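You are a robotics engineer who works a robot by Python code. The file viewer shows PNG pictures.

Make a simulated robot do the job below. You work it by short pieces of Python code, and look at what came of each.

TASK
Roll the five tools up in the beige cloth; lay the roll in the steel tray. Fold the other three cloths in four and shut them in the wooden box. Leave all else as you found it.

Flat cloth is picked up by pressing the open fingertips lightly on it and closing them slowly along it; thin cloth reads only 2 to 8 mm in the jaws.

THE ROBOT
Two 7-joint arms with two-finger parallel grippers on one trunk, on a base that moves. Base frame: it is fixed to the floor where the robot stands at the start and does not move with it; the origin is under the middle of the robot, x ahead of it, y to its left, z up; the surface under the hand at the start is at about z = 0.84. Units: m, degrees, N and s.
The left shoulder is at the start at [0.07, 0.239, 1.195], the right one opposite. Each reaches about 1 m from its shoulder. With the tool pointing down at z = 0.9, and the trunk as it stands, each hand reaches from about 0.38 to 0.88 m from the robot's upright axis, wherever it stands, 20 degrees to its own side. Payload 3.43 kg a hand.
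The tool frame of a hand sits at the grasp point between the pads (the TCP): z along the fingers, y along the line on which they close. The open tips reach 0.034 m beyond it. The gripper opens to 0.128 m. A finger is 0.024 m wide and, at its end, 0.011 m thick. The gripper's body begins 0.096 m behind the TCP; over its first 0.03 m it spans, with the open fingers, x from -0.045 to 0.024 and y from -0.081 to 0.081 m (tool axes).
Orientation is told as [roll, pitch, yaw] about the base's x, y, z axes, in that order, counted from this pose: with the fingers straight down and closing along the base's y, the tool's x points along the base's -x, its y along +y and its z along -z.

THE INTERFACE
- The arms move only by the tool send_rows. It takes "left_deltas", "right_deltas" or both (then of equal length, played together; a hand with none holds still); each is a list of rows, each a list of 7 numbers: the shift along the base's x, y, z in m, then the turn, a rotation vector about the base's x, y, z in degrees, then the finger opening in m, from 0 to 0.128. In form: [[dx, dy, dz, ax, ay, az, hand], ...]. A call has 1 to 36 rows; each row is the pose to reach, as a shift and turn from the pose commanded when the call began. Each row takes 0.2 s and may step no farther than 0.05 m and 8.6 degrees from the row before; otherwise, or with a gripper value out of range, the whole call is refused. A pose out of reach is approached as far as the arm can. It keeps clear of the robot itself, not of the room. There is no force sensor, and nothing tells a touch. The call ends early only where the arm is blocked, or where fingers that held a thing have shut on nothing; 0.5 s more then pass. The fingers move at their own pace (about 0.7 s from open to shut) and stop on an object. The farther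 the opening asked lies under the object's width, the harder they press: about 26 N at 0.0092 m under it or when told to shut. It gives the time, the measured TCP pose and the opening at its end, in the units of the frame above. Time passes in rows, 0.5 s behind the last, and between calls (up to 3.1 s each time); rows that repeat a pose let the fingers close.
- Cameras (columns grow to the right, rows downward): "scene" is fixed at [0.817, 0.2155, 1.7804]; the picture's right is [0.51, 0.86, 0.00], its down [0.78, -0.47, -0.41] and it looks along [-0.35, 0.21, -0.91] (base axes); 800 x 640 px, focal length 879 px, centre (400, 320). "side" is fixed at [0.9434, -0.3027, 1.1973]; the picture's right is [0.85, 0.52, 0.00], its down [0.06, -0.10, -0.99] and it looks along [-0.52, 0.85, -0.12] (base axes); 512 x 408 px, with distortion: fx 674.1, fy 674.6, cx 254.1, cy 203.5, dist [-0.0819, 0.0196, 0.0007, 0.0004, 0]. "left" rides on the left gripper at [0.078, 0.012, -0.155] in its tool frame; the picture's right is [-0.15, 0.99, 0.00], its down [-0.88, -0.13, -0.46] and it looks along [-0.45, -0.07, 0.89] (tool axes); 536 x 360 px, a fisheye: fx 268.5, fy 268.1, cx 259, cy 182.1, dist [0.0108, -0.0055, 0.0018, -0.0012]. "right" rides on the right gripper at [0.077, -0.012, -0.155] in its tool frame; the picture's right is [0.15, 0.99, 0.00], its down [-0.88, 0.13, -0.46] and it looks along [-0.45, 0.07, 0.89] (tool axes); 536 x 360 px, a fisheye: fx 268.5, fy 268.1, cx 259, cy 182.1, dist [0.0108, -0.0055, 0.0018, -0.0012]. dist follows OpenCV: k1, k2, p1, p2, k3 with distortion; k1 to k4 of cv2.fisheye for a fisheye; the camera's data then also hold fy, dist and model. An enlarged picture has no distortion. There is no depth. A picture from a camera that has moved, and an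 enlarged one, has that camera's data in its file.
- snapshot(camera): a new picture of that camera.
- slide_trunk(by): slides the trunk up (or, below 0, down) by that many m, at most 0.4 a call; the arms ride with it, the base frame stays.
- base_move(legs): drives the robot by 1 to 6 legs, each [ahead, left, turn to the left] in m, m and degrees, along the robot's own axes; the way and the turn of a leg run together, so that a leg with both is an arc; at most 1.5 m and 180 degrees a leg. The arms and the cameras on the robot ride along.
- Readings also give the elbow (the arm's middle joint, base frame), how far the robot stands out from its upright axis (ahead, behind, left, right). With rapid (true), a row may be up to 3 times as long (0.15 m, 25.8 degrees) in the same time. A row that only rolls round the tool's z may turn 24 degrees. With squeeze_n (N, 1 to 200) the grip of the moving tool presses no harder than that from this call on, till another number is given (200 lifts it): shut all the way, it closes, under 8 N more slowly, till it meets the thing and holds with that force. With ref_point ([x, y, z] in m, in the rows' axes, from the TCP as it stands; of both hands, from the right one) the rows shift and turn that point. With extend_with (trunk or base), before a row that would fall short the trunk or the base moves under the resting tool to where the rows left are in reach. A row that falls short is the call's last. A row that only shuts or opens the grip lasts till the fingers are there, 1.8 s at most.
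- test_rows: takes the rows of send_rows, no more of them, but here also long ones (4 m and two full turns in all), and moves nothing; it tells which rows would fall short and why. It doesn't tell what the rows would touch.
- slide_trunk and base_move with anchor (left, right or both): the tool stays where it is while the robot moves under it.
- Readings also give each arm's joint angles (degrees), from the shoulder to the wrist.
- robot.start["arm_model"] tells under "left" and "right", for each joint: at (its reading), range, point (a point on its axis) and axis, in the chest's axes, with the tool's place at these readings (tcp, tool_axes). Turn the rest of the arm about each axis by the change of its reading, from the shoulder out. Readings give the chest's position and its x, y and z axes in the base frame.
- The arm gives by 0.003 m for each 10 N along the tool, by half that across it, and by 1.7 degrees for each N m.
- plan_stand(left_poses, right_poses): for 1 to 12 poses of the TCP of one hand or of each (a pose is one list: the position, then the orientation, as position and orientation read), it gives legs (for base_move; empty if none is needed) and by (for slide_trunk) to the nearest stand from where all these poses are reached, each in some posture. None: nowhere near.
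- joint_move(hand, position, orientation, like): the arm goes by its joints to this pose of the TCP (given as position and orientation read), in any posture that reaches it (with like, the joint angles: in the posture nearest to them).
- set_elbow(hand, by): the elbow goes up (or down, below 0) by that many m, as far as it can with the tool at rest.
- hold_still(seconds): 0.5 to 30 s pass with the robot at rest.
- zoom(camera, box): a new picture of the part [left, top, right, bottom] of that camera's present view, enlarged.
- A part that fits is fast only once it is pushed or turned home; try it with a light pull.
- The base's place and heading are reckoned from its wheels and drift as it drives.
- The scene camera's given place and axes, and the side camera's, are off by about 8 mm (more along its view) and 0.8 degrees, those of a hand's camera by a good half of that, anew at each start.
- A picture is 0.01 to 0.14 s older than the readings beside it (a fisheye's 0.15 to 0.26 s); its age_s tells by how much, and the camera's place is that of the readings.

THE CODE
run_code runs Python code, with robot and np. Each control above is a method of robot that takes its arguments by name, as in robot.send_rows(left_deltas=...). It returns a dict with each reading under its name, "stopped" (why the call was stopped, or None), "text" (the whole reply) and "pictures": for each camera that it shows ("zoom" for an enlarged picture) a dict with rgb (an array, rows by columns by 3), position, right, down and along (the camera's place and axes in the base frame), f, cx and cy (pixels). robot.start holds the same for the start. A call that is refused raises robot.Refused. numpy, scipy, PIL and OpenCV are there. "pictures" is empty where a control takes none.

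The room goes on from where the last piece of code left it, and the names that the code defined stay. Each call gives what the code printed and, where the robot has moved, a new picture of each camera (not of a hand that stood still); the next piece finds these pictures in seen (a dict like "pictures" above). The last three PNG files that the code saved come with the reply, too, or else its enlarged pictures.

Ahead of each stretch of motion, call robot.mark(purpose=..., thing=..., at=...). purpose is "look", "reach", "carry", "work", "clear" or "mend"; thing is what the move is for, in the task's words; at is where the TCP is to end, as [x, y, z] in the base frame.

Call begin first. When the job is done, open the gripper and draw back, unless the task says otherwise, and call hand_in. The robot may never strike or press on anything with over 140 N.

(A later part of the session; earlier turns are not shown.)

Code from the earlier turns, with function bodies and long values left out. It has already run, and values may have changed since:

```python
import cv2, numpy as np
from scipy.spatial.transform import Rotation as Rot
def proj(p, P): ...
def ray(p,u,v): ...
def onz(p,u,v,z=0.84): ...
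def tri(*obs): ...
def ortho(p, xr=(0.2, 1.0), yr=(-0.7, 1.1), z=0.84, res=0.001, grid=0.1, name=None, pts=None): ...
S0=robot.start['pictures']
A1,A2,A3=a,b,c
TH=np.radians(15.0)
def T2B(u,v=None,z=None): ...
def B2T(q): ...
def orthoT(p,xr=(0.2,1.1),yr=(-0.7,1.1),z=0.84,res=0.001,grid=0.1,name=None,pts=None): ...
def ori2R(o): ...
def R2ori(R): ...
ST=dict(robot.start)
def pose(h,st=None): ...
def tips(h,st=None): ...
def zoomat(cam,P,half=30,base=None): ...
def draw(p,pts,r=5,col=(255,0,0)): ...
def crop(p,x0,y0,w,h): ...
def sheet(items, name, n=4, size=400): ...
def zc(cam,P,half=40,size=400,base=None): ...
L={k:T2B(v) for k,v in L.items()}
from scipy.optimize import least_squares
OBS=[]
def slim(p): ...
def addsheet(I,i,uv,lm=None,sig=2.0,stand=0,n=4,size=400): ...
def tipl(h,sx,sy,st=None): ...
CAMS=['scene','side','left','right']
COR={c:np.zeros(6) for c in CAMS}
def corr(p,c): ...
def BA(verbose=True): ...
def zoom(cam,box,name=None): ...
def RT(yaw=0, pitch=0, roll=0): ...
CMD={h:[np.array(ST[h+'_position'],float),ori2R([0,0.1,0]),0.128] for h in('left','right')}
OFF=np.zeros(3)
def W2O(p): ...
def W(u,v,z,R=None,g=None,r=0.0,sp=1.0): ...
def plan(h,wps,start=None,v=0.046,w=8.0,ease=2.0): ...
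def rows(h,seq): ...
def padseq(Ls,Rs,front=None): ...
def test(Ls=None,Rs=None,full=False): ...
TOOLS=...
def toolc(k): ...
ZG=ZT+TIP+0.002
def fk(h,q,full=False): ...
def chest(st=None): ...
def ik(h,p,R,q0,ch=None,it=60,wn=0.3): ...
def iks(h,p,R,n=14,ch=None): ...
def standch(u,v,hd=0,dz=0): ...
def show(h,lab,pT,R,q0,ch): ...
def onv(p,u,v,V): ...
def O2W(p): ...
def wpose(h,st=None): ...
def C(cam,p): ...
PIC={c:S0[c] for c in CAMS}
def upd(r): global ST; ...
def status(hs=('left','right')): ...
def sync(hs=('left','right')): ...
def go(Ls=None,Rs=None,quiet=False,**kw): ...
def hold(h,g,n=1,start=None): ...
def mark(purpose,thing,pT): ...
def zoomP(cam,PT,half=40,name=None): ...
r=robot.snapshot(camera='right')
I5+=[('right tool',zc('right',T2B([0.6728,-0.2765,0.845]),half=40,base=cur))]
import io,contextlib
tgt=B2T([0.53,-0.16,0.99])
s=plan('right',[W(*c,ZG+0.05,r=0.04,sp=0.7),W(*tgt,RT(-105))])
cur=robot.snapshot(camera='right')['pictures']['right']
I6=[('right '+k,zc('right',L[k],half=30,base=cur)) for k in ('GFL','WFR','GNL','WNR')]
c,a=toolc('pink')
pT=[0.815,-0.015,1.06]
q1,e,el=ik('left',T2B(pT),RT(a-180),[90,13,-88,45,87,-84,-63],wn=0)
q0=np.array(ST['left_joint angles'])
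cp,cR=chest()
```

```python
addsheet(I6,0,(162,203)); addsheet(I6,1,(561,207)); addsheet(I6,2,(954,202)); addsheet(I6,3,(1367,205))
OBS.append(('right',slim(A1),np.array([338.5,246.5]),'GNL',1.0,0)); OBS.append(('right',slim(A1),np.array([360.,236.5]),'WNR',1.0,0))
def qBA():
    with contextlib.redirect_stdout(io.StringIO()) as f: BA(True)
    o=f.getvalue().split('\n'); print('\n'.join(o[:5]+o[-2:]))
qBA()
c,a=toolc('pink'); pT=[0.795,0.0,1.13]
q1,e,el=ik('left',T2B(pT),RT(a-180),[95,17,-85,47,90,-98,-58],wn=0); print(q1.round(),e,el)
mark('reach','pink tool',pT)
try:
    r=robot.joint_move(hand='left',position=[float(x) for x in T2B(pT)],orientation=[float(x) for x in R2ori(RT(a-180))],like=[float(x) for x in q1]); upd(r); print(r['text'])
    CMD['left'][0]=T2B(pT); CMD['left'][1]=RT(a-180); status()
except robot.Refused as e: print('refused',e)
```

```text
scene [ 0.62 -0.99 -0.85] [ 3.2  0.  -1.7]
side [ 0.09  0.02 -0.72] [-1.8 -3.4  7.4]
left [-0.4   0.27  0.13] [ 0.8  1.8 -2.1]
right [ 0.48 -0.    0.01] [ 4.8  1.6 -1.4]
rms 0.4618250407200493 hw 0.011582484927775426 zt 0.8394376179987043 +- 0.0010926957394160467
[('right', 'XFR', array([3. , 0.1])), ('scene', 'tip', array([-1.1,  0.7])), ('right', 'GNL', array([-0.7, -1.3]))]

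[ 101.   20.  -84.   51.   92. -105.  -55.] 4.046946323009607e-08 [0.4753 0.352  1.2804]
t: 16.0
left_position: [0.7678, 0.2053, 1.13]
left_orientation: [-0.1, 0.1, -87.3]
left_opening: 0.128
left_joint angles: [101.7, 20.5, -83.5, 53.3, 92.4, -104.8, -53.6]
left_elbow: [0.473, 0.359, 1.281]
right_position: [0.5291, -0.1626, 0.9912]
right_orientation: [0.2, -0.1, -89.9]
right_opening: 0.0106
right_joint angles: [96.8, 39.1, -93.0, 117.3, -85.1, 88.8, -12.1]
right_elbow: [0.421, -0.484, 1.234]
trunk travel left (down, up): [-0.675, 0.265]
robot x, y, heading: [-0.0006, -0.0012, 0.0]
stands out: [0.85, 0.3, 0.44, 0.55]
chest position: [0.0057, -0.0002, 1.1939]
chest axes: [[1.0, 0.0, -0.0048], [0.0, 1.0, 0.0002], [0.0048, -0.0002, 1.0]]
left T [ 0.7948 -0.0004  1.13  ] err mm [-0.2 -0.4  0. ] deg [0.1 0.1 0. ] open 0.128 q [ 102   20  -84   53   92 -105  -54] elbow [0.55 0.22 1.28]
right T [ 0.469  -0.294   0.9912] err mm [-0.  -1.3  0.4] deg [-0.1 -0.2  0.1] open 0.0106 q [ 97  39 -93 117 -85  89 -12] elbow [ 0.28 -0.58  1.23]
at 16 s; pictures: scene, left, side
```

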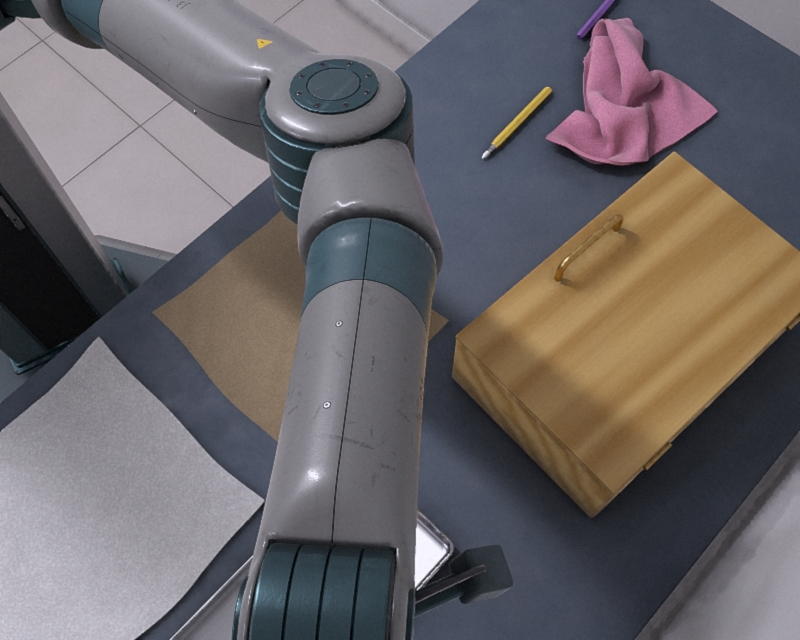

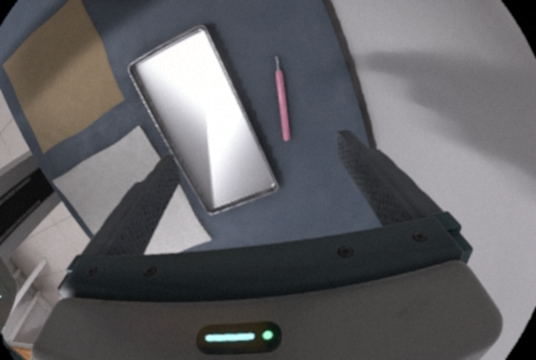

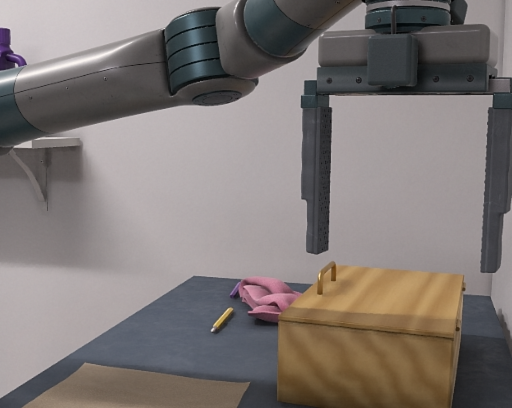

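```python
cur=robot.snapshot(camera='left')['pictures']['left']
I7=[('left '+k,zc('left',L[k],half=30,base=cur)) for k in ('BFR','BNR','WFL','WFR')]
for l,p in I7: print(proj(C('left',p),L[l.split()[1]]))
sheet(I7,'s1.png',n=4)
zp=zoom('left',[230,40,340,150])
orthoT(zp,xr=(0.78,0.88),yr=(-0.11,0.08),z=0.845,res=0.0003,grid=0.02,name='o.png',pts=[np.array(x) for x in TOOLS['pink']])
PK0=zoom('scene',[530,0,730,180],'z1')
```

```text
[188.4476 184.469 ]
[191.721  191.3832]
[188.7833 183.6365]
[190.6819 179.529 ]
at 16 s; pictures: s1.png, o.png, z1.png
```

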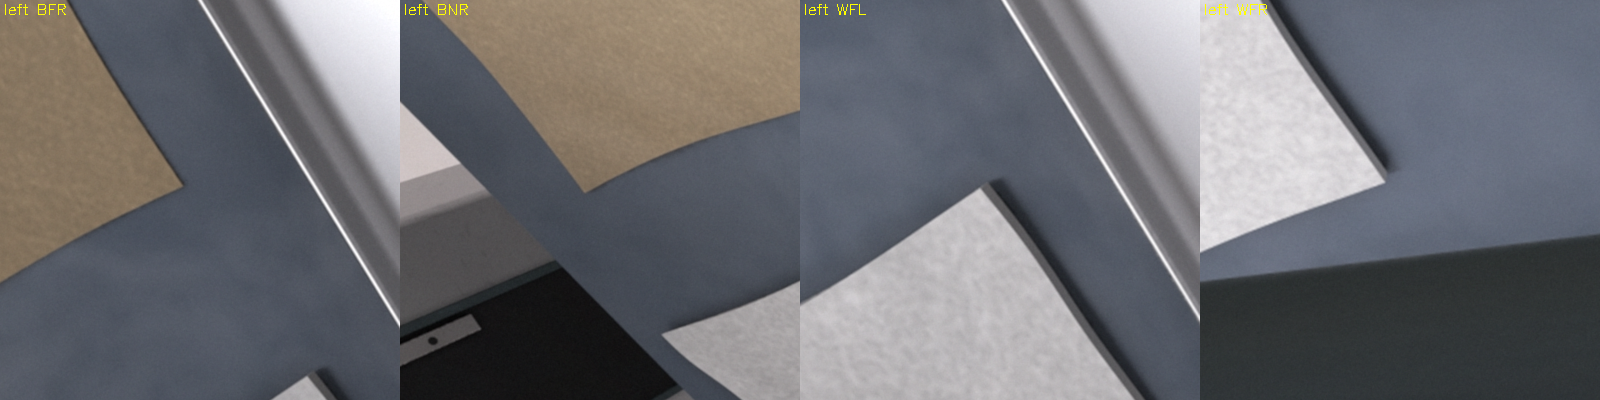

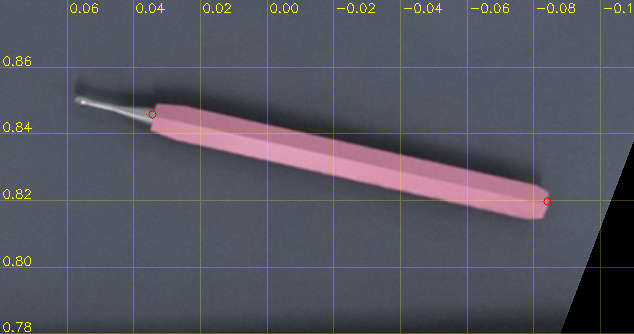

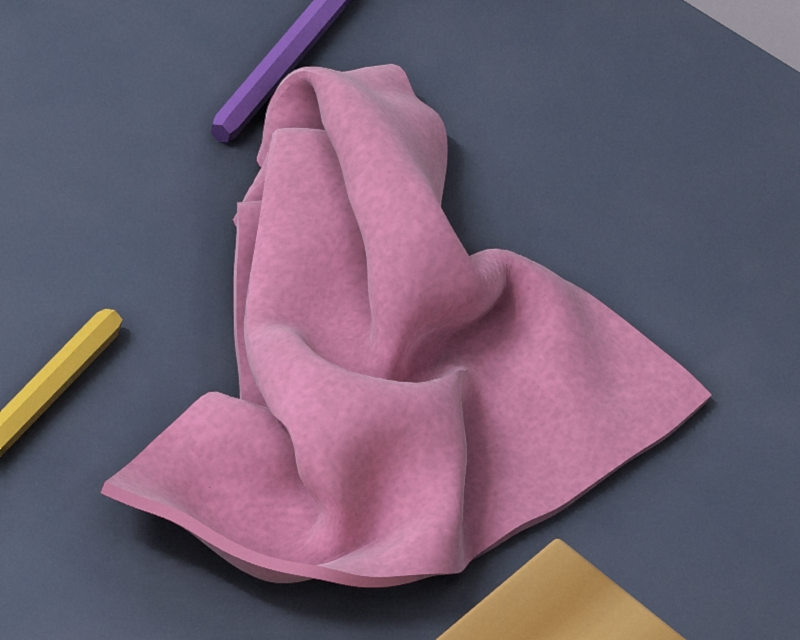

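```python
addsheet(I7,0,(183,185)); addsheet(I7,1,(585,193)); addsheet(I7,2,(981,187)); addsheet(I7,3,(1385,182)); qBA()
c,a=toolc('pink'); c=c+[-0.0005,0.001]
s=plan('left',[W(*c,ZG+0.07,RT(a-180),0.036,r=0.05),W(*c,ZG,sp=0.6)])
test(s)
mark('reach','pink tool',[*c,ZG]); go(s+[(s[-1][0],s[-1][1],0.036)]+hold('left',0.0,start=s[-1]))
```

```text
scene [ 0.79 -0.96 -0.83] [ 2.8  2.3 -1.6]
side [ 0.12 -0.   -0.67] [-1.6 -3.   7.6]
left [-0.24  0.32  0.11] [ 1.1  2.2 -2.3]
right [ 0.59  0.1  -0.05] [ 4.5  2.1 -1. ]
rms 0.5205224218577577 hw 0.011556543853119711 zt 0.8393283607160166 +- 0.0010714072992689307
[('left', 'GFL', array([-0.5,  1.1])), ('right', 'XFR', array([2.8, 0.4])), ('scene', 'tip', array([-1.2,  0.8])), ('left', 'tip', array([-1.1,  0.2]))]

9 rows: every row is in reach
t 18.8 rows 11
left T [ 0.8322 -0.025   0.8752] err mm [-0.1 -1.2 -0.5] deg [ 0.3 -0.1 -0.1] open 0.0106 q [ 83  14 -88  41  85 -85 -61] elbow [0.56 0.17 1.14]
at 19 s; pictures: scene, left, side
```

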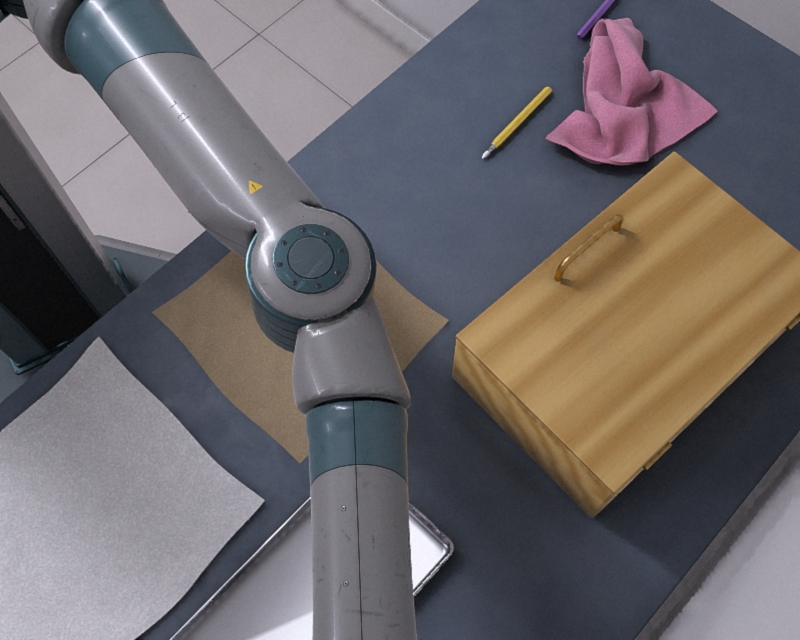

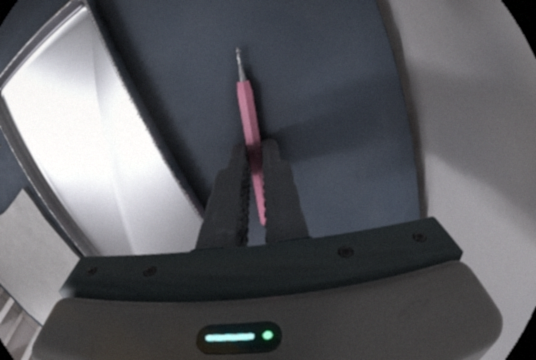

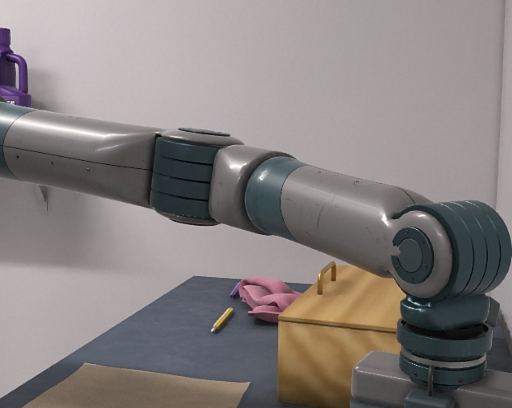

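```python
c,a=toolc('pink'); tgt=B2T([0.52,0.18,0.98])
s=plan('left',[W(*c,ZG+0.07,r=0.06,sp=0.7),W(*tgt,RT(-105))])
mark('carry','pink tool',tgt); go(s)
def drive(u,v,hd=0,purpose='carry',thing='',hand='left',**kw):
    x,y,h=ST['robot x, y, heading']; cur=np.array([x,y,0]); goal=W2O(T2B([u,v,0])); hg=np.degrees(TH+OFF[2])+hd
    th=np.radians(hg-h); d=Rot.from_euler('z',-h,degrees=True).apply(goal-cur)[:2]
    M=np.eye(2) if abs(th)<1e-4 else np.array([[np.sin(th),-(1-np.cos(th))],[1-np.cos(th),np.sin(th)]])/th
    leg=[*map(float,np.linalg.solve(M,d)),float(np.degrees(th))]
    rel={k:(Rot.from_euler('z',-h,degrees=True).apply(W2O(CMD[k][0])-cur),Rot.from_euler('z',np.degrees(OFF[2])-h,degrees=True).as_matrix()@CMD[k][1]) for k in CMD}
    robot.mark(purpose=purpose,thing=thing,at=[float(x) for x in goal+Rot.from_euler('z',hg,degrees=True).apply(rel[hand][0])])
    r=robot.base_move(legs=[leg],**kw); upd(r); x,y,h=ST['robot x, y, heading']
    for k in CMD:
        if kw.get('anchor') in (k,'both'): continue
        CMD[k][0]=O2W(np.array([x,y,0])+Rot.from_euler('z',h,degrees=True).apply(rel[k][0])); CMD[k][1]=Rot.from_euler('z',h-np.degrees(OFF[2]),degrees=True).as_matrix()@rel[k][1]
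    print('leg',np.round(leg,3),r['stopped'],'now',B2T(O2W([x,y,0])),h,'t',ST['t']); status(); return r
r=drive(-0.09,0.25,0,'carry','silver and pink tools','right')
```

```text
t 21.6 rows 11
left T [0.5487 0.0398 0.9798] err mm [-0.2  0.6 -0.2] deg [0.  0.1 0.2] open 0.0106 q [ 90  42 -85 119  92 -94 -12] elbow [0.53 0.38 1.19]
leg [-0.121  0.238 15.   ] None now [-0.0892  0.2502  0.    ] 15.1 t 23.9
left T [0.4315 0.4299 0.9799] err mm [ 0.4 -2.4 -0.1] deg [-0.   0.1 -0. ] open 0.0106 q [ 90  42 -85 119  92 -94 -12] elbow [0.32 0.75 1.19]
right T [0.4407 0.0875 0.9916] err mm [ 0.2 -3.4  0.8] deg [-0.1 -0.1 -0.1] open 0.0106 q [ 97  39 -93 117 -85  89 -12] elbow [ 0.33 -0.24  1.23]
at 24 s; pictures: scene, right, left, side
```

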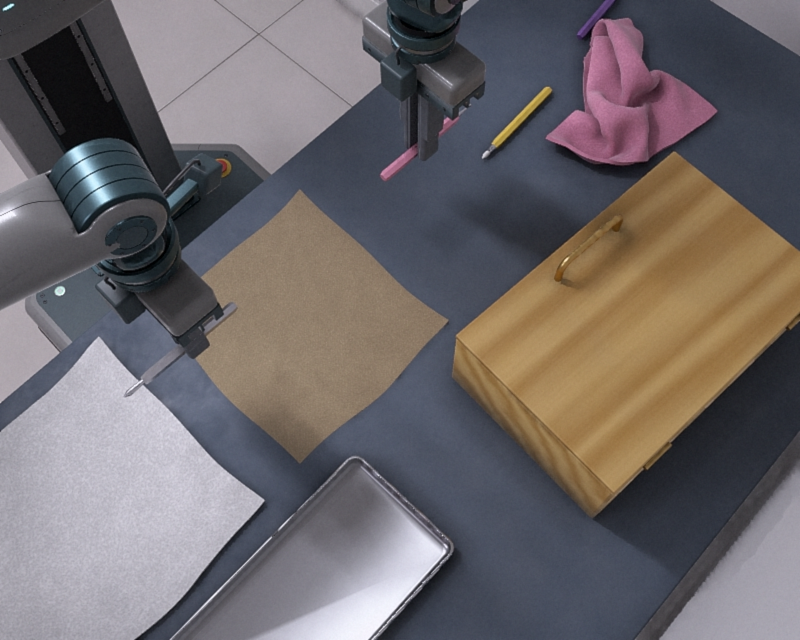

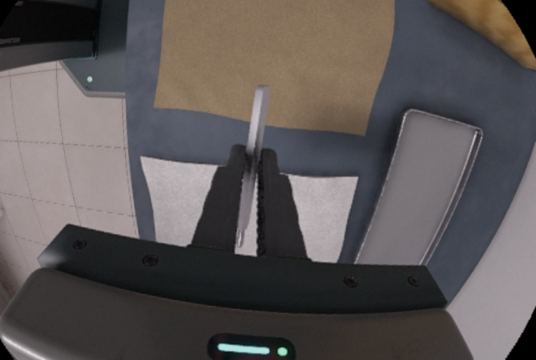

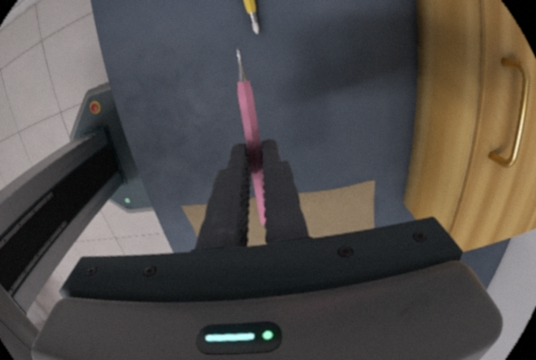

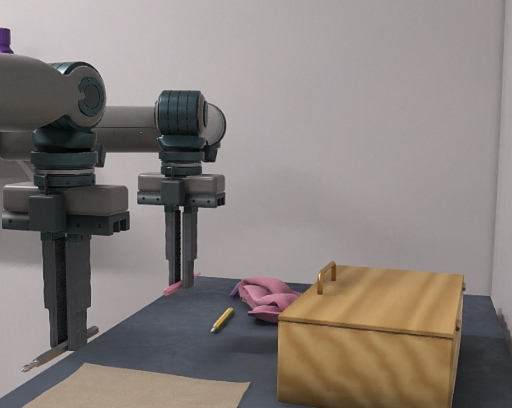

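```python
def snap(cam):
    PIC[cam]=robot.snapshot(camera=cam)['pictures'][cam]; return PIC[cam]
def zcW(cam,P,half=30,size=400,base=None):
    base=base or PIC[cam]; u,v=proj(C(cam,base),P); h,w=base['rgb'].shape[:2]
    u=min(max(u,half),w-half); v=min(max(v,half),h-half)
    z=robot.zoom(camera=cam,box=[int(u-half),int(v-half),int(u+half),int(v+half)])['pictures']['zoom']
    u,v=proj(C(cam,z),P); h,w=z['rgb'].shape[:2]
    x0=int(np.clip(u-size/2,0,w-size)); y0=int(np.clip(v-size/2,0,h-size)); return crop(z,x0,y0,size,size)
def lmsheet(items,name='s1.png',half=30,n=4):
    for c in {c for c,k in items}: snap(c)
    I=[(c+' '+k,zcW(c,L[k],half)) for c,k in items]; sheet(I,name,n=n); return I
def fitoff(I,uvs,n=4,size=400,prior=True):
    global OFF
    ob=[(I[i][0].split(),I[i][1],np.array([uv[0]-(i%n)*size,uv[1]-(i//n)*size],float)) for i,uv in enumerate(uvs) if uv is not None]
    O0=OFF.copy(); told={h:(W2O(CMD[h][0]),Rot.from_euler('z',OFF[2]).as_matrix()@CMD[h][1]) for h in CMD}
    def res(x):
        global OFF
        OFF=x.copy(); r=[]
        for (c,k),p,uv in ob:
            q=C(c,p); o,d=ray(q,*uv); X=o+d*(L[k][2]-o[2])/d[2]; r+=list((X-L[k])[:2]*1000)
        return np.array(r+[np.degrees(x[2]-O0[2])*0.5])
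    s=least_squares(res,OFF,x_scale=0.01); print('OFF',(s.x[:2]*1000).round(1),np.degrees(s.x[2]).round(2),'res',res(s.x).round(1)); OFF=s.x.copy()
    for h in CMD: CMD[h][0]=O2W(told[h][0]); CMD[h][1]=Rot.from_euler('z',-OFF[2]).as_matrix()@told[h][1]
I8=lmsheet([('right','BNR'),('right','BFR'),('right','WNL'),('right','WFL'),('left','BNL'),('left','BFL'),('left','HR'),('left','HL')])
```

```text
at 24 s; pictures: s1.png
```

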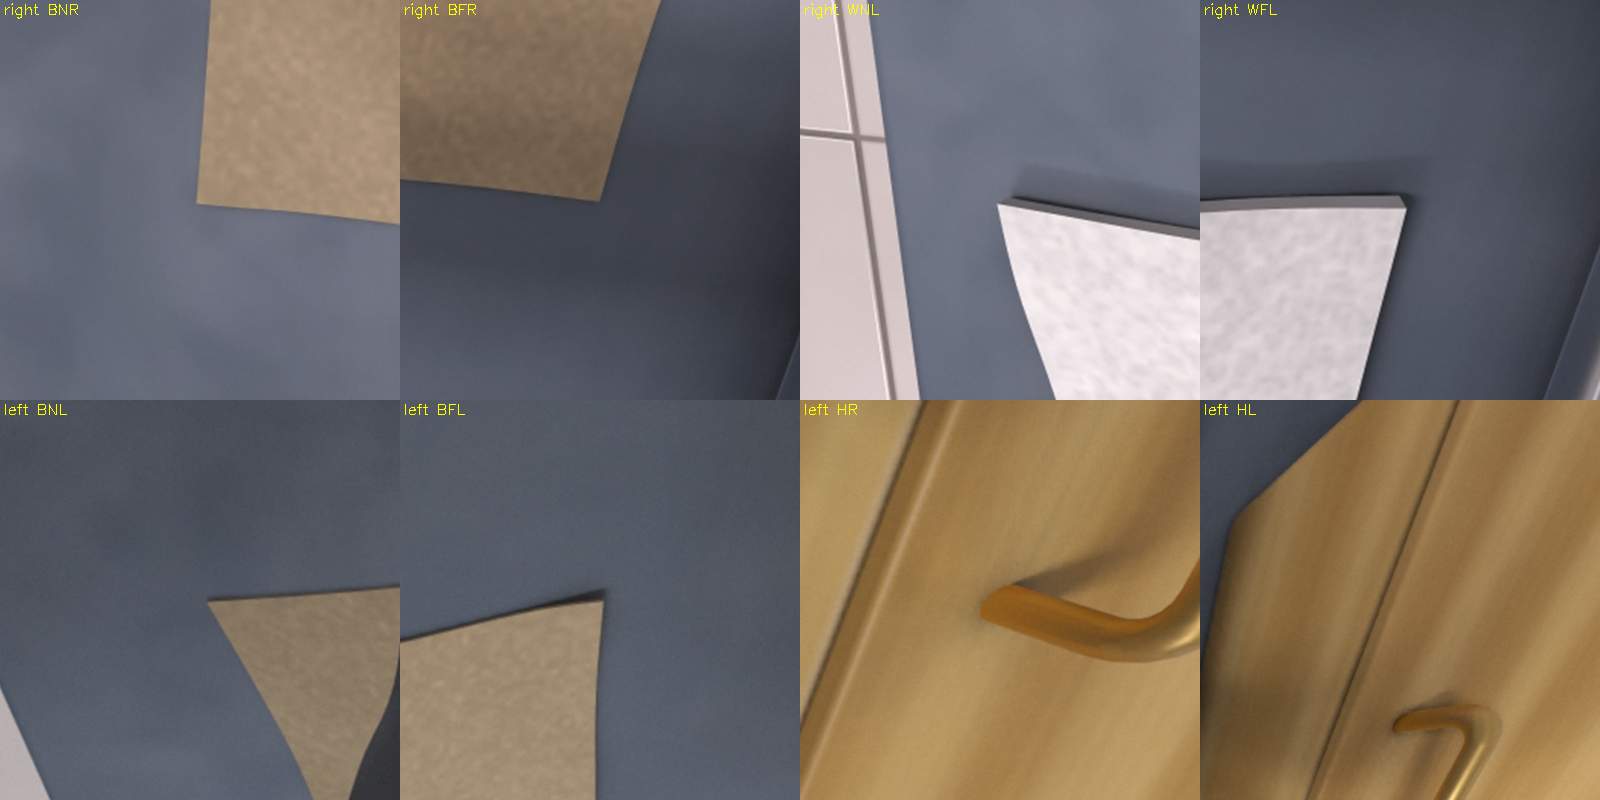

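```python
fitoff(I8,[(197,204),(600,201),(997,204),(1407,209),(207,602),(603,601),(997,602),None])
CMD['left'][0]=CMD['left'][0]+T2B([0.0002,-0.002,0]); CMD['right'][0]=CMD['right'][0]+T2B([0.0002,-0.003,0.0005])
VC=0.2135; YAW=-89
pl=[0.3915,VC,0.8778]
s=plan('right',[W(pl[0],pl[1],pl[2]+0.045,RT(YAW),r=0.04),W(*pl,sp=0.4)])
test(None,s)
mark('carry','silver tool',pl); go(None,s+hold('right',0.0,start=s[-1]),quiet=False)
mark('clear','silver tool',[0.44,0.0,0.98])
go(None,hold('right',0.018),quiet=True)
s=plan('right',[W(pl[0],pl[1],pl[2]+0.04,r=0.025,sp=0.6),W(0.43,-0.02,0.97)])
go(None,s)
```

```text
OFF [ 0.4 -0.5] 0.01 res [-0.7 -0.3 -0.3  0.3 -0.7 -0.4  1.5 -0.5  0.9  0.4  0.1  0.3 -0.7  0.1
  0. ]
8 rows: every row is in reach
t 26.0 rows 9
right T [0.3918 0.2126 0.8776] err mm [ 0.3 -0.9 -0.2] deg [ 0.1 -0.2 -0.3] open 0.0106 q [ 87  22 -99 118 -97  82   5] elbow [ 0.39 -0.12  1.16]
t 30.0 rows 9
right T [ 0.4301 -0.021   0.9692] err mm [ 0.1 -1.  -0.8] deg [ 0.1 -0.1 -0.3] open 0.0176 q [ 96  54 -95 120 -87  88 -24] elbow [ 0.26 -0.32  1.22]
at 30 s; pictures: scene, right, side
```

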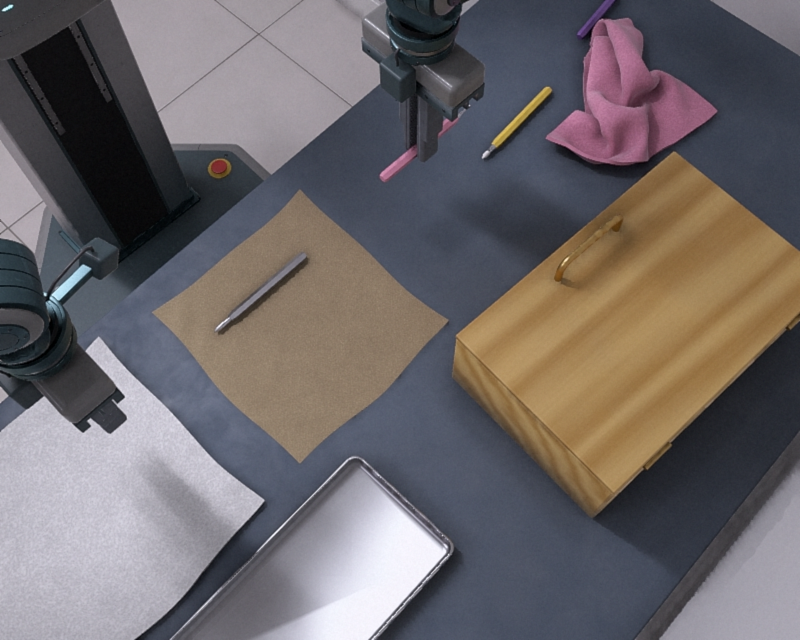

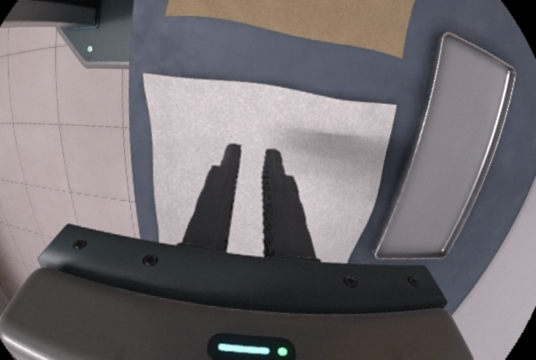

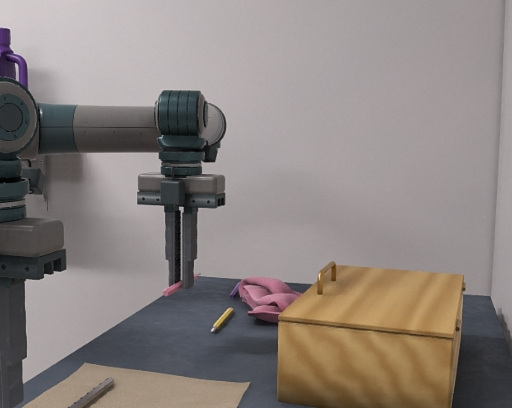

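```python
def look(name='o.png',xr=(0.29,0.50),yr=(0.07,0.36),z=0.847,res=0.0003,grid=0.02,cam='scene',pts=None):
    base=C(cam,snap(cam) if cam in('left','right') else S0[cam]); h,w=base['rgb'].shape[:2]
    uv=proj(base,T2B(np.array([[x,y,z] for x in xr for y in yr])))
    b=[max(0,uv[:,0].min()),max(0,uv[:,1].min()),min(w,uv[:,0].max()),min(h,uv[:,1].max())]
    p=zoom(cam,b); orthoT([base,p],xr=xr,yr=yr,z=z,res=res,grid=grid,name=name,pts=pts); return p
look(); z=zoom('side',[50,350,130,408],'z1')
```

```text
at 30 s; pictures: o.png, z1.png
```

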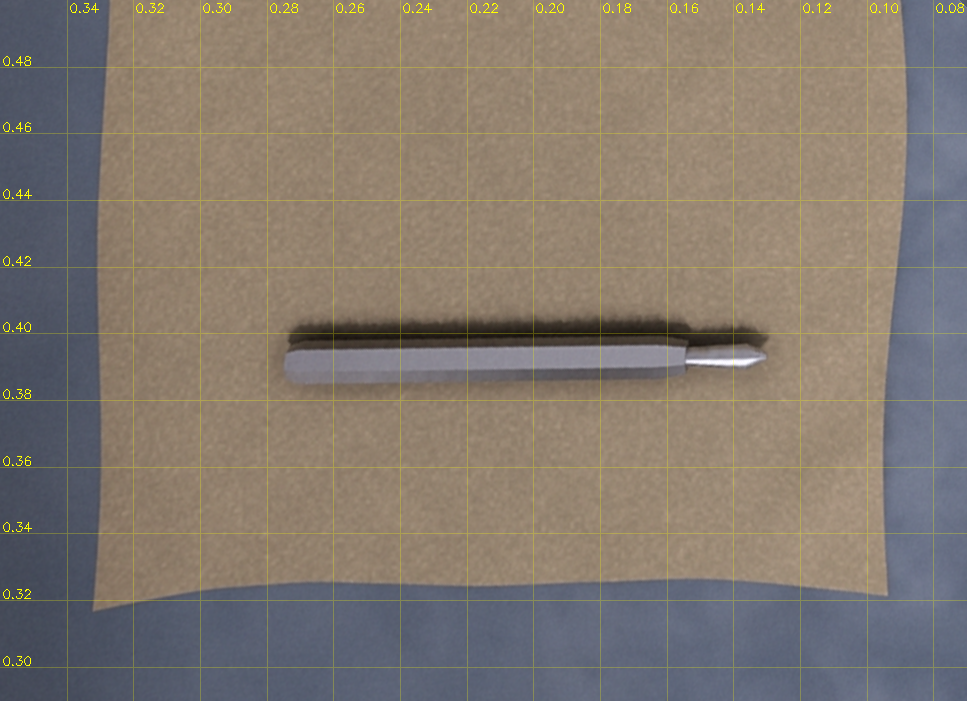

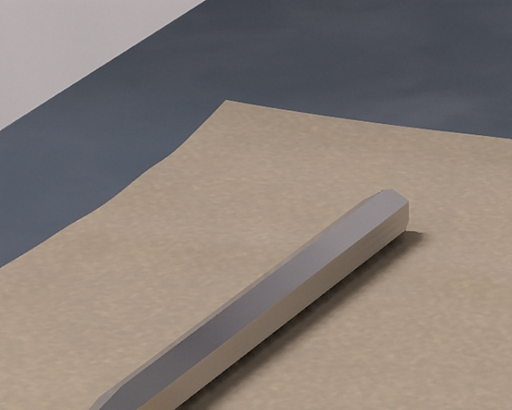

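```python
pl=[0.4175,VC-0.001,0.8772]
s=plan('left',[W(pl[0],pl[1],pl[2]+0.045,RT(YAW),r=0.04),W(*pl,sp=0.4)])
test(s)
mark('carry','pink tool',pl); go(s+hold('left',0.0,start=s[-1]))
mark('clear','pink tool',pl); go(hold('left',0.016),quiet=True)
c,a=toolc('yellow'); c=c+[0.001,0]
s=plan('left',[W(pl[0],pl[1],pl[2]+0.045,r=0.03,sp=0.6),W(*c,ZG+0.055,RT(a),0.036,r=0.04),W(*c,ZG,sp=0.6)])
test(s)
mark('reach','yellow tool',[*c,ZG]); go(s)
look()
```

```text
10 rows: every row is in reach
t 33.2 rows 11
left T [0.4184 0.2108 0.877 ] err mm [ 0.9 -1.7 -0.2] deg [ 0.  -0.1 -0. ] open 0.0106 q [ 81  13 -91 106  81 -89   5] elbow [0.4  0.55 1.13]
14 rows: every row is in reach
t 37.9 rows 14
left T [0.4424 0.6098 0.8751] err mm [ 1.  -1.  -0.6] deg [ 0.  -0.1 -0.2] open 0.0357 q [ 81  62 -90 114  82 -84 -33] elbow [0.21 0.85 1.15]
at 38 s; pictures: scene, left, side, o.png
```

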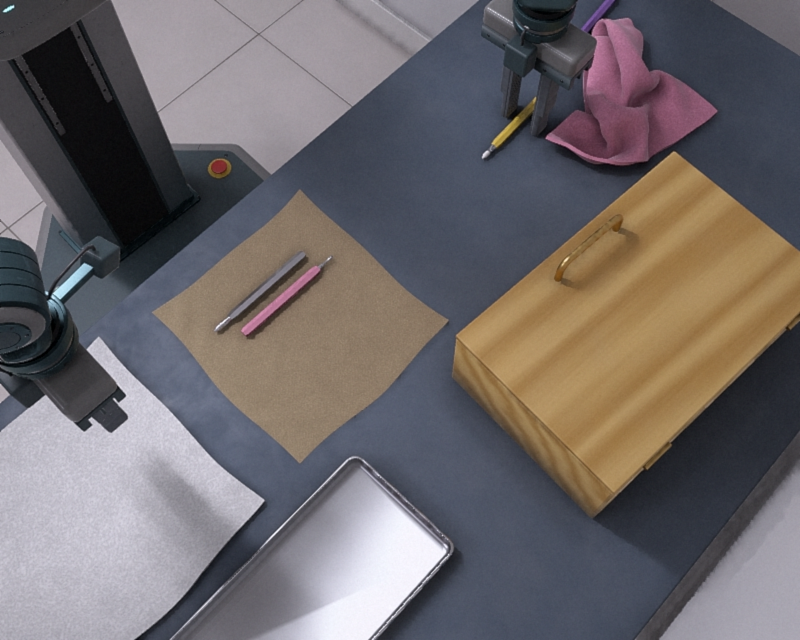

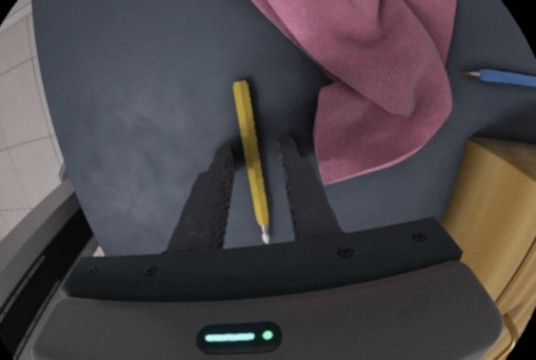

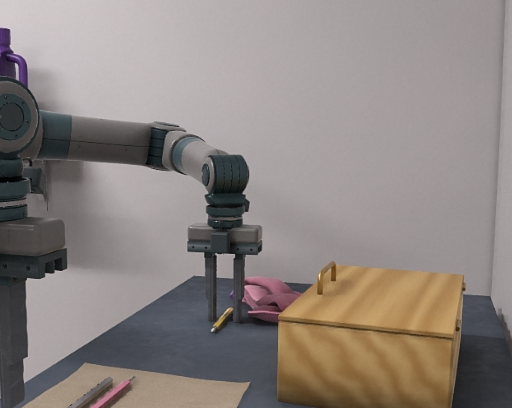

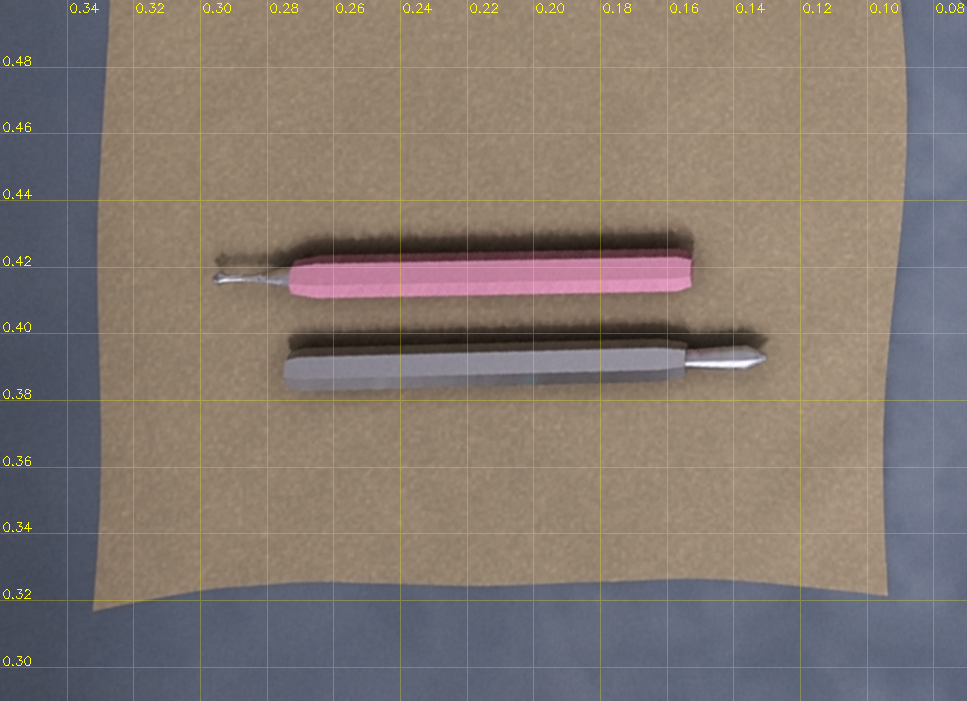

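```python
CMD['left'][0]=CMD['left'][0]+T2B([0.0009,-0.0013,-0.0003])
p=B2T(CMD['left'][0])
mark('reach','yellow tool',p); go(hold('left',0.0)); assert 0.008<ST['left_opening']<0.014
pl=[0.4045,VC,0.8885]
s=plan('left',[W(p[0],p[1],p[2]+0.055,r=0.04,sp=0.7),W(pl[0],pl[1],pl[2]+0.04,RT(YAW+0.3),r=0.035),W(*pl,sp=0.4)])
mark('carry','yellow tool',pl); go(s+hold('left',0.0,start=s[-1]))
mark('clear','yellow tool',pl); go(hold('left',0.016),quiet=True)
c,a=toolc('purple')
s=plan('left',[W(pl[0],pl[1],pl[2]+0.045,r=0.03,sp=0.6),W(c[0]-0.004,c[1]+0.005,ZG+0.075,RT(a-180),0.026)])
test(s)
mark('reach','purple tool',[*c,ZG]); go(s)
look()
look('o2.png',xr=(0.34,0.48),yr=(0.73,0.93),z=0.845,cam='left',pts=[np.array(x) for x in TOOLS['purple']])
```

```text
t 38.5 rows 1
left T [0.4426 0.6093 0.875 ] err mm [ 0.3 -0.2 -0.4] deg [ 0.   0.  -0.2] open 0.0106 q [ 81  62 -90 114  82 -84 -33] elbow [0.21 0.85 1.15]
t 42.6 rows 15
left T [0.4047 0.2136 0.8884] err mm [ 0.2  0.1 -0.1] deg [ 0.1 -0.2 -0. ] open 0.0106 q [ 82  13 -91 109  82 -90   8] elbow [0.4  0.55 1.13]
17 rows: every row is in reach
t 48.0 rows 17
left T [0.3923 0.8296 0.9506] err mm [-0.  -0.1 -0.1] deg [-0.2 -0.  -0.1] open 0.0256 q [ 83  84 -83 104  90 -90 -62] elbow [0.06 0.91 1.19]
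at 48 s; pictures: scene, left, side, o.png, o2.png
```

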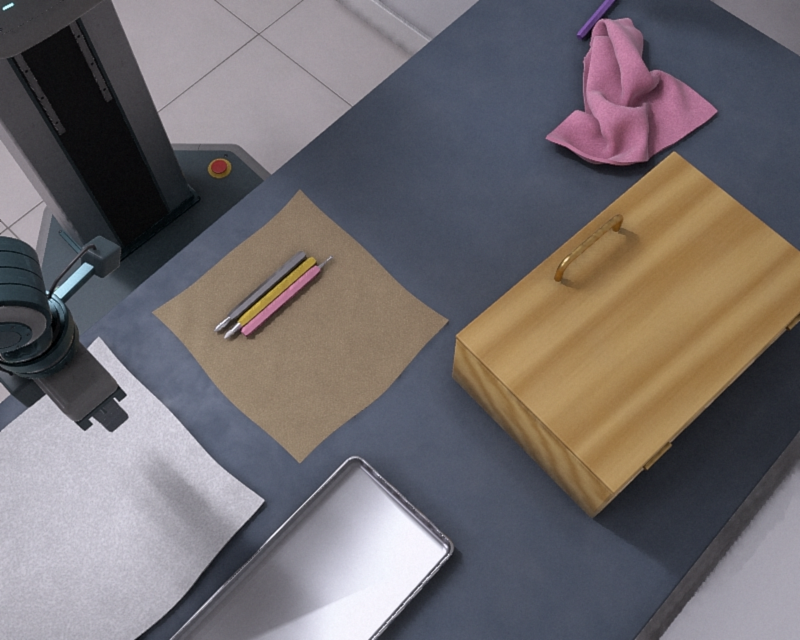

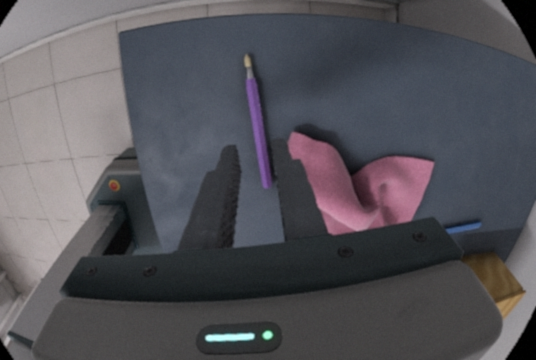

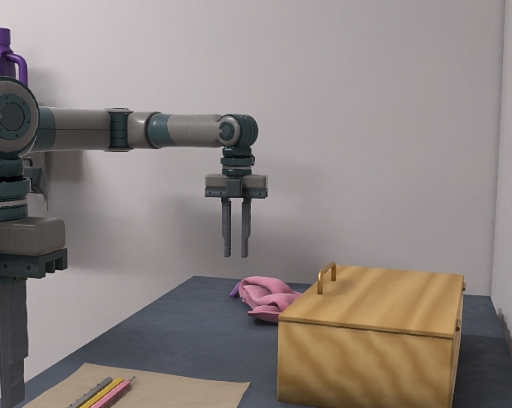

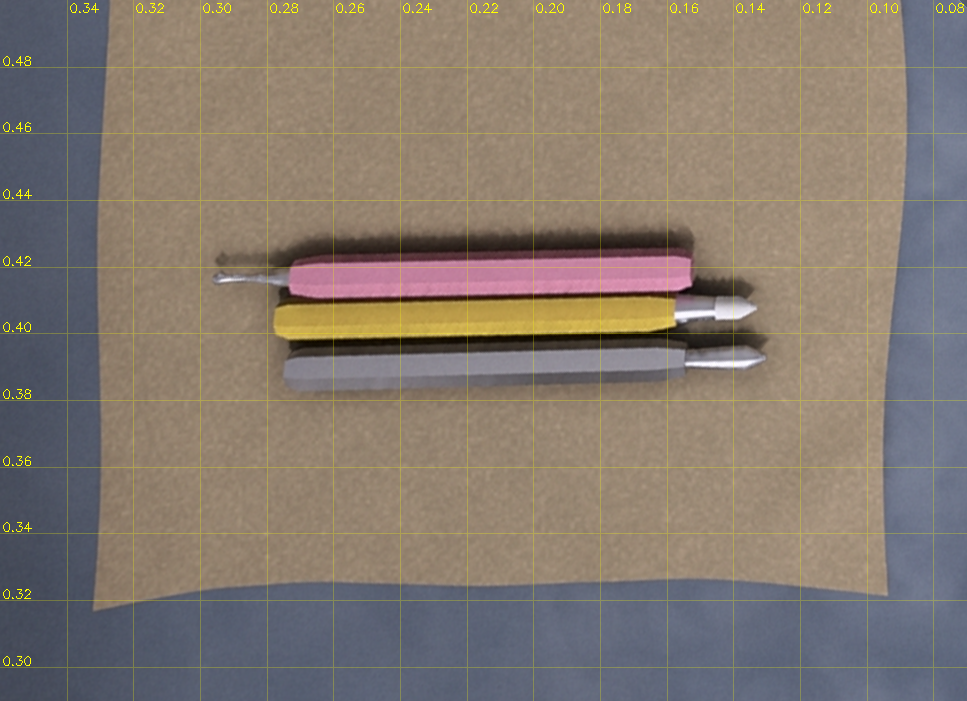

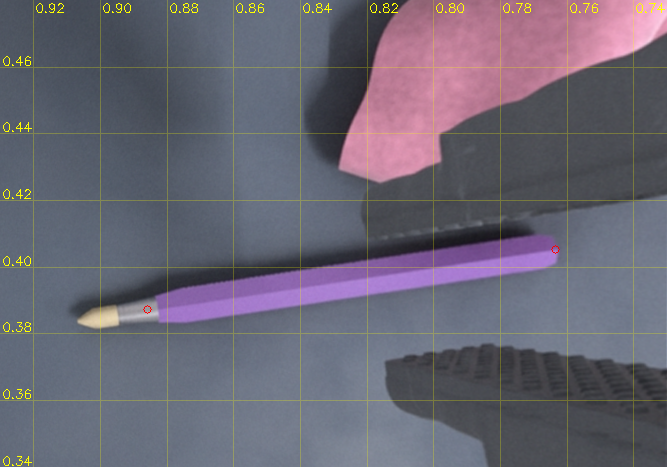

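```python
c,a=toolc('purple'); c=np.array([0.3947,0.834])
s=plan('left',[W(*c,ZG+0.03,r=0.02),W(*c,ZG,sp=0.6)])
mark('reach','purple tool',[*c,ZG]); go(s+[s[-1]]+hold('left',0.0,start=s[-1])); assert 0.008<ST['left_opening']<0.014
pl=[0.3975,VC+0.009,0.8892]
s=plan('left',[W(c[0]-0.005,c[1],ZG+0.075,r=0.04,sp=0.7),W(pl[0],pl[1],pl[2]+0.04,RT(YAW+0.4),r=0.035),W(*pl,sp=0.4)])
mark('carry','purple tool',pl); go(s+hold('left',0.0,start=s[-1]))
mark('clear','purple tool',pl); go(hold('left',0.016),quiet=True)
c,a=toolc('blue'); c=np.array([0.692,0.688])
s=plan('left',[W(pl[0],pl[1],pl[2]+0.05,r=0.03,sp=0.6),W(0.50,0.60,1.0,RT(-25),r=0.1),W(*c,ZG+0.11,RT(a+180),0.03)])
test(s+plan('left',[W(*c,ZG)],start=s[-1]))
mark('reach','blue tool',[*c,ZG]); go(s)
look()
look('o2.png',xr=(0.59,0.79),yr=(0.60,0.76),z=0.845,cam='left',pts=[np.array(x) for x in TOOLS['blue']])
```

```text
t 49.9 rows 7
left T [0.3952 0.8343 0.8755] err mm [ 0.5  0.3 -0.2] deg [-0.3  0.1 -0.1] open 0.0106 q [ 76  83 -86 101  86 -80 -63] elbow [0.07 0.91 1.17]
t 55.3 rows 21
left T [0.3981 0.2227 0.8895] err mm [0.6 0.2 0.3] deg [ 0.  0. -0.] open 0.0106 q [ 82  14 -91 111  82 -90   8] elbow [0.4  0.56 1.13]
22 rows: every row is in reach
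t 60.5 rows 17
left T [0.6921 0.6882 0.9855] err mm [ 0.1  0.2 -0.2] deg [-0.1 -0.  -0.1] open 0.0296 q [ 91  36 -84  45  86 -95  13] elbow [0.35 0.71 1.2 ]
at 61 s; pictures: scene, left, side, o.png, o2.png
```

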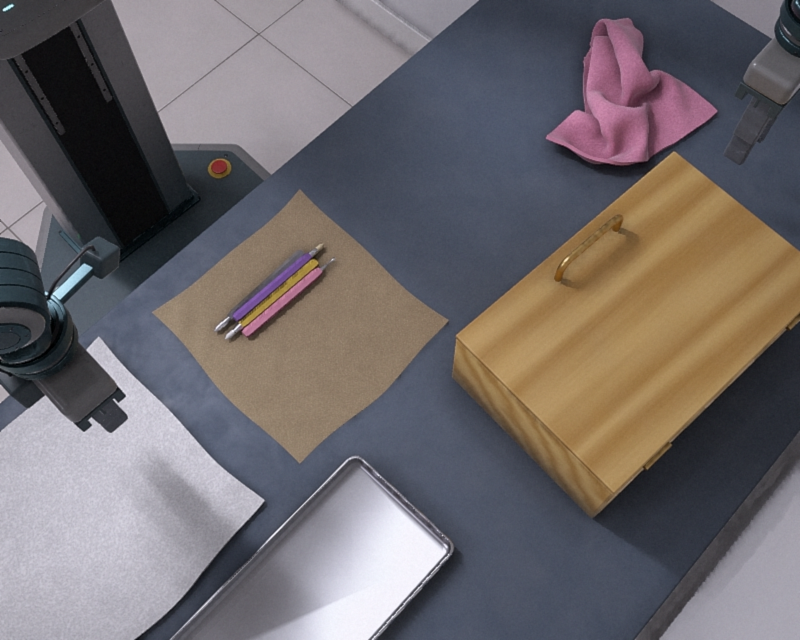

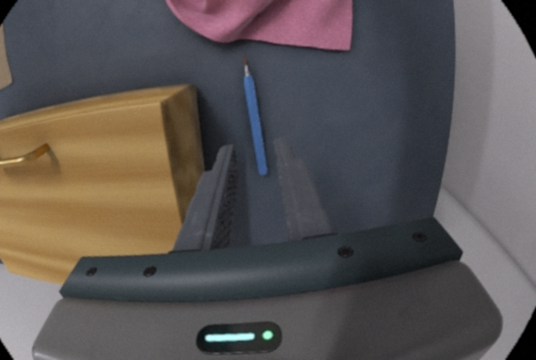

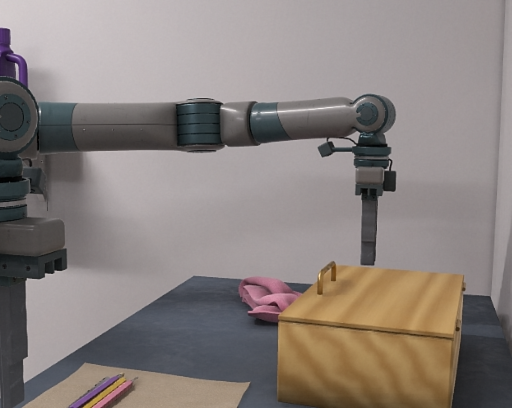

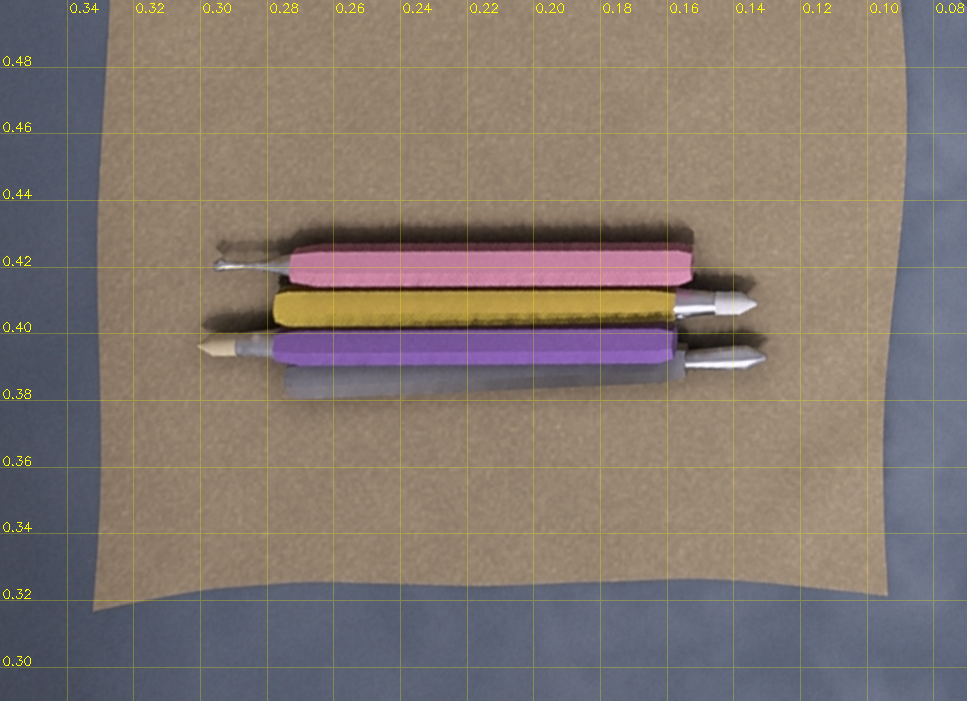

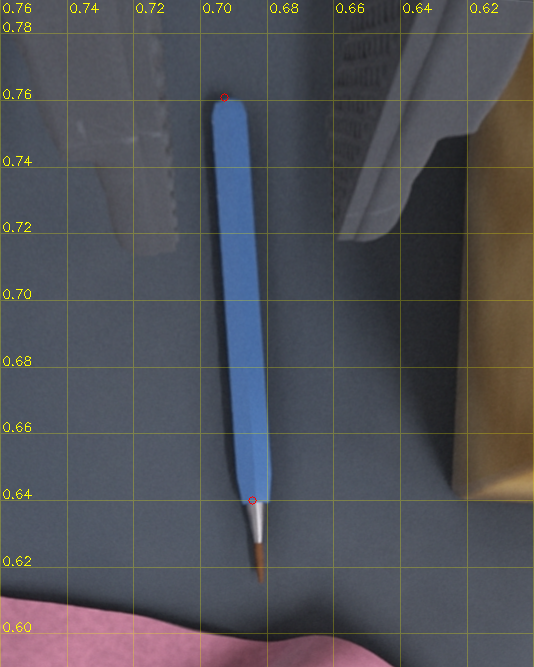

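```python
PK1=zoom('left',[150,0,370,60]); 
c,a=toolc('blue'); c=np.array([0.692,0.6868])
s=plan('left',[W(*c,ZG+0.04,r=0.02),W(*c,ZG,sp=0.6)])
mark('reach','blue tool',[*c,ZG]); go(s+[s[-1]]+hold('left',0.0,start=s[-1])); assert 0.008<ST['left_opening']<0.014
pl=[0.4138,VC+0.005,0.8965]
s=plan('left',[W(c[0]-0.005,c[1]+0.002,ZG+0.10,r=0.05,sp=0.8),W(0.50,0.62,0.99,RT(-20),r=0.1),W(pl[0],pl[1],pl[2]+0.04,RT(YAW),r=0.035),W(*pl,sp=0.4)])
test(s)
mark('carry','blue tool',pl); go(s+hold('left',0.0,start=s[-1]))
z=zoom('side',[50,340,150,408],'z1')
z=zoom('left',[200,30,310,170],'z2')
```

```text
t 62.5 rows 7
left T [0.6928 0.6866 0.8752] err mm [ 0.8 -0.2 -0.5] deg [-0.2  0.1 -0.1] open 0.0106 q [ 82  34 -85  43  86 -86  12] elbow [0.35 0.7  1.14]
20 rows: every row is in reach
t 67.7 rows 21
left T [0.4138 0.2181 0.8968] err mm [ 0.  -0.4  0.3] deg [-0.1  0.2  0.1] open 0.0106 q [ 83  14 -90 108  83 -90   6] elbow [0.4  0.56 1.14]
at 68 s; pictures: scene, left, side, z1.png, z2.png
```

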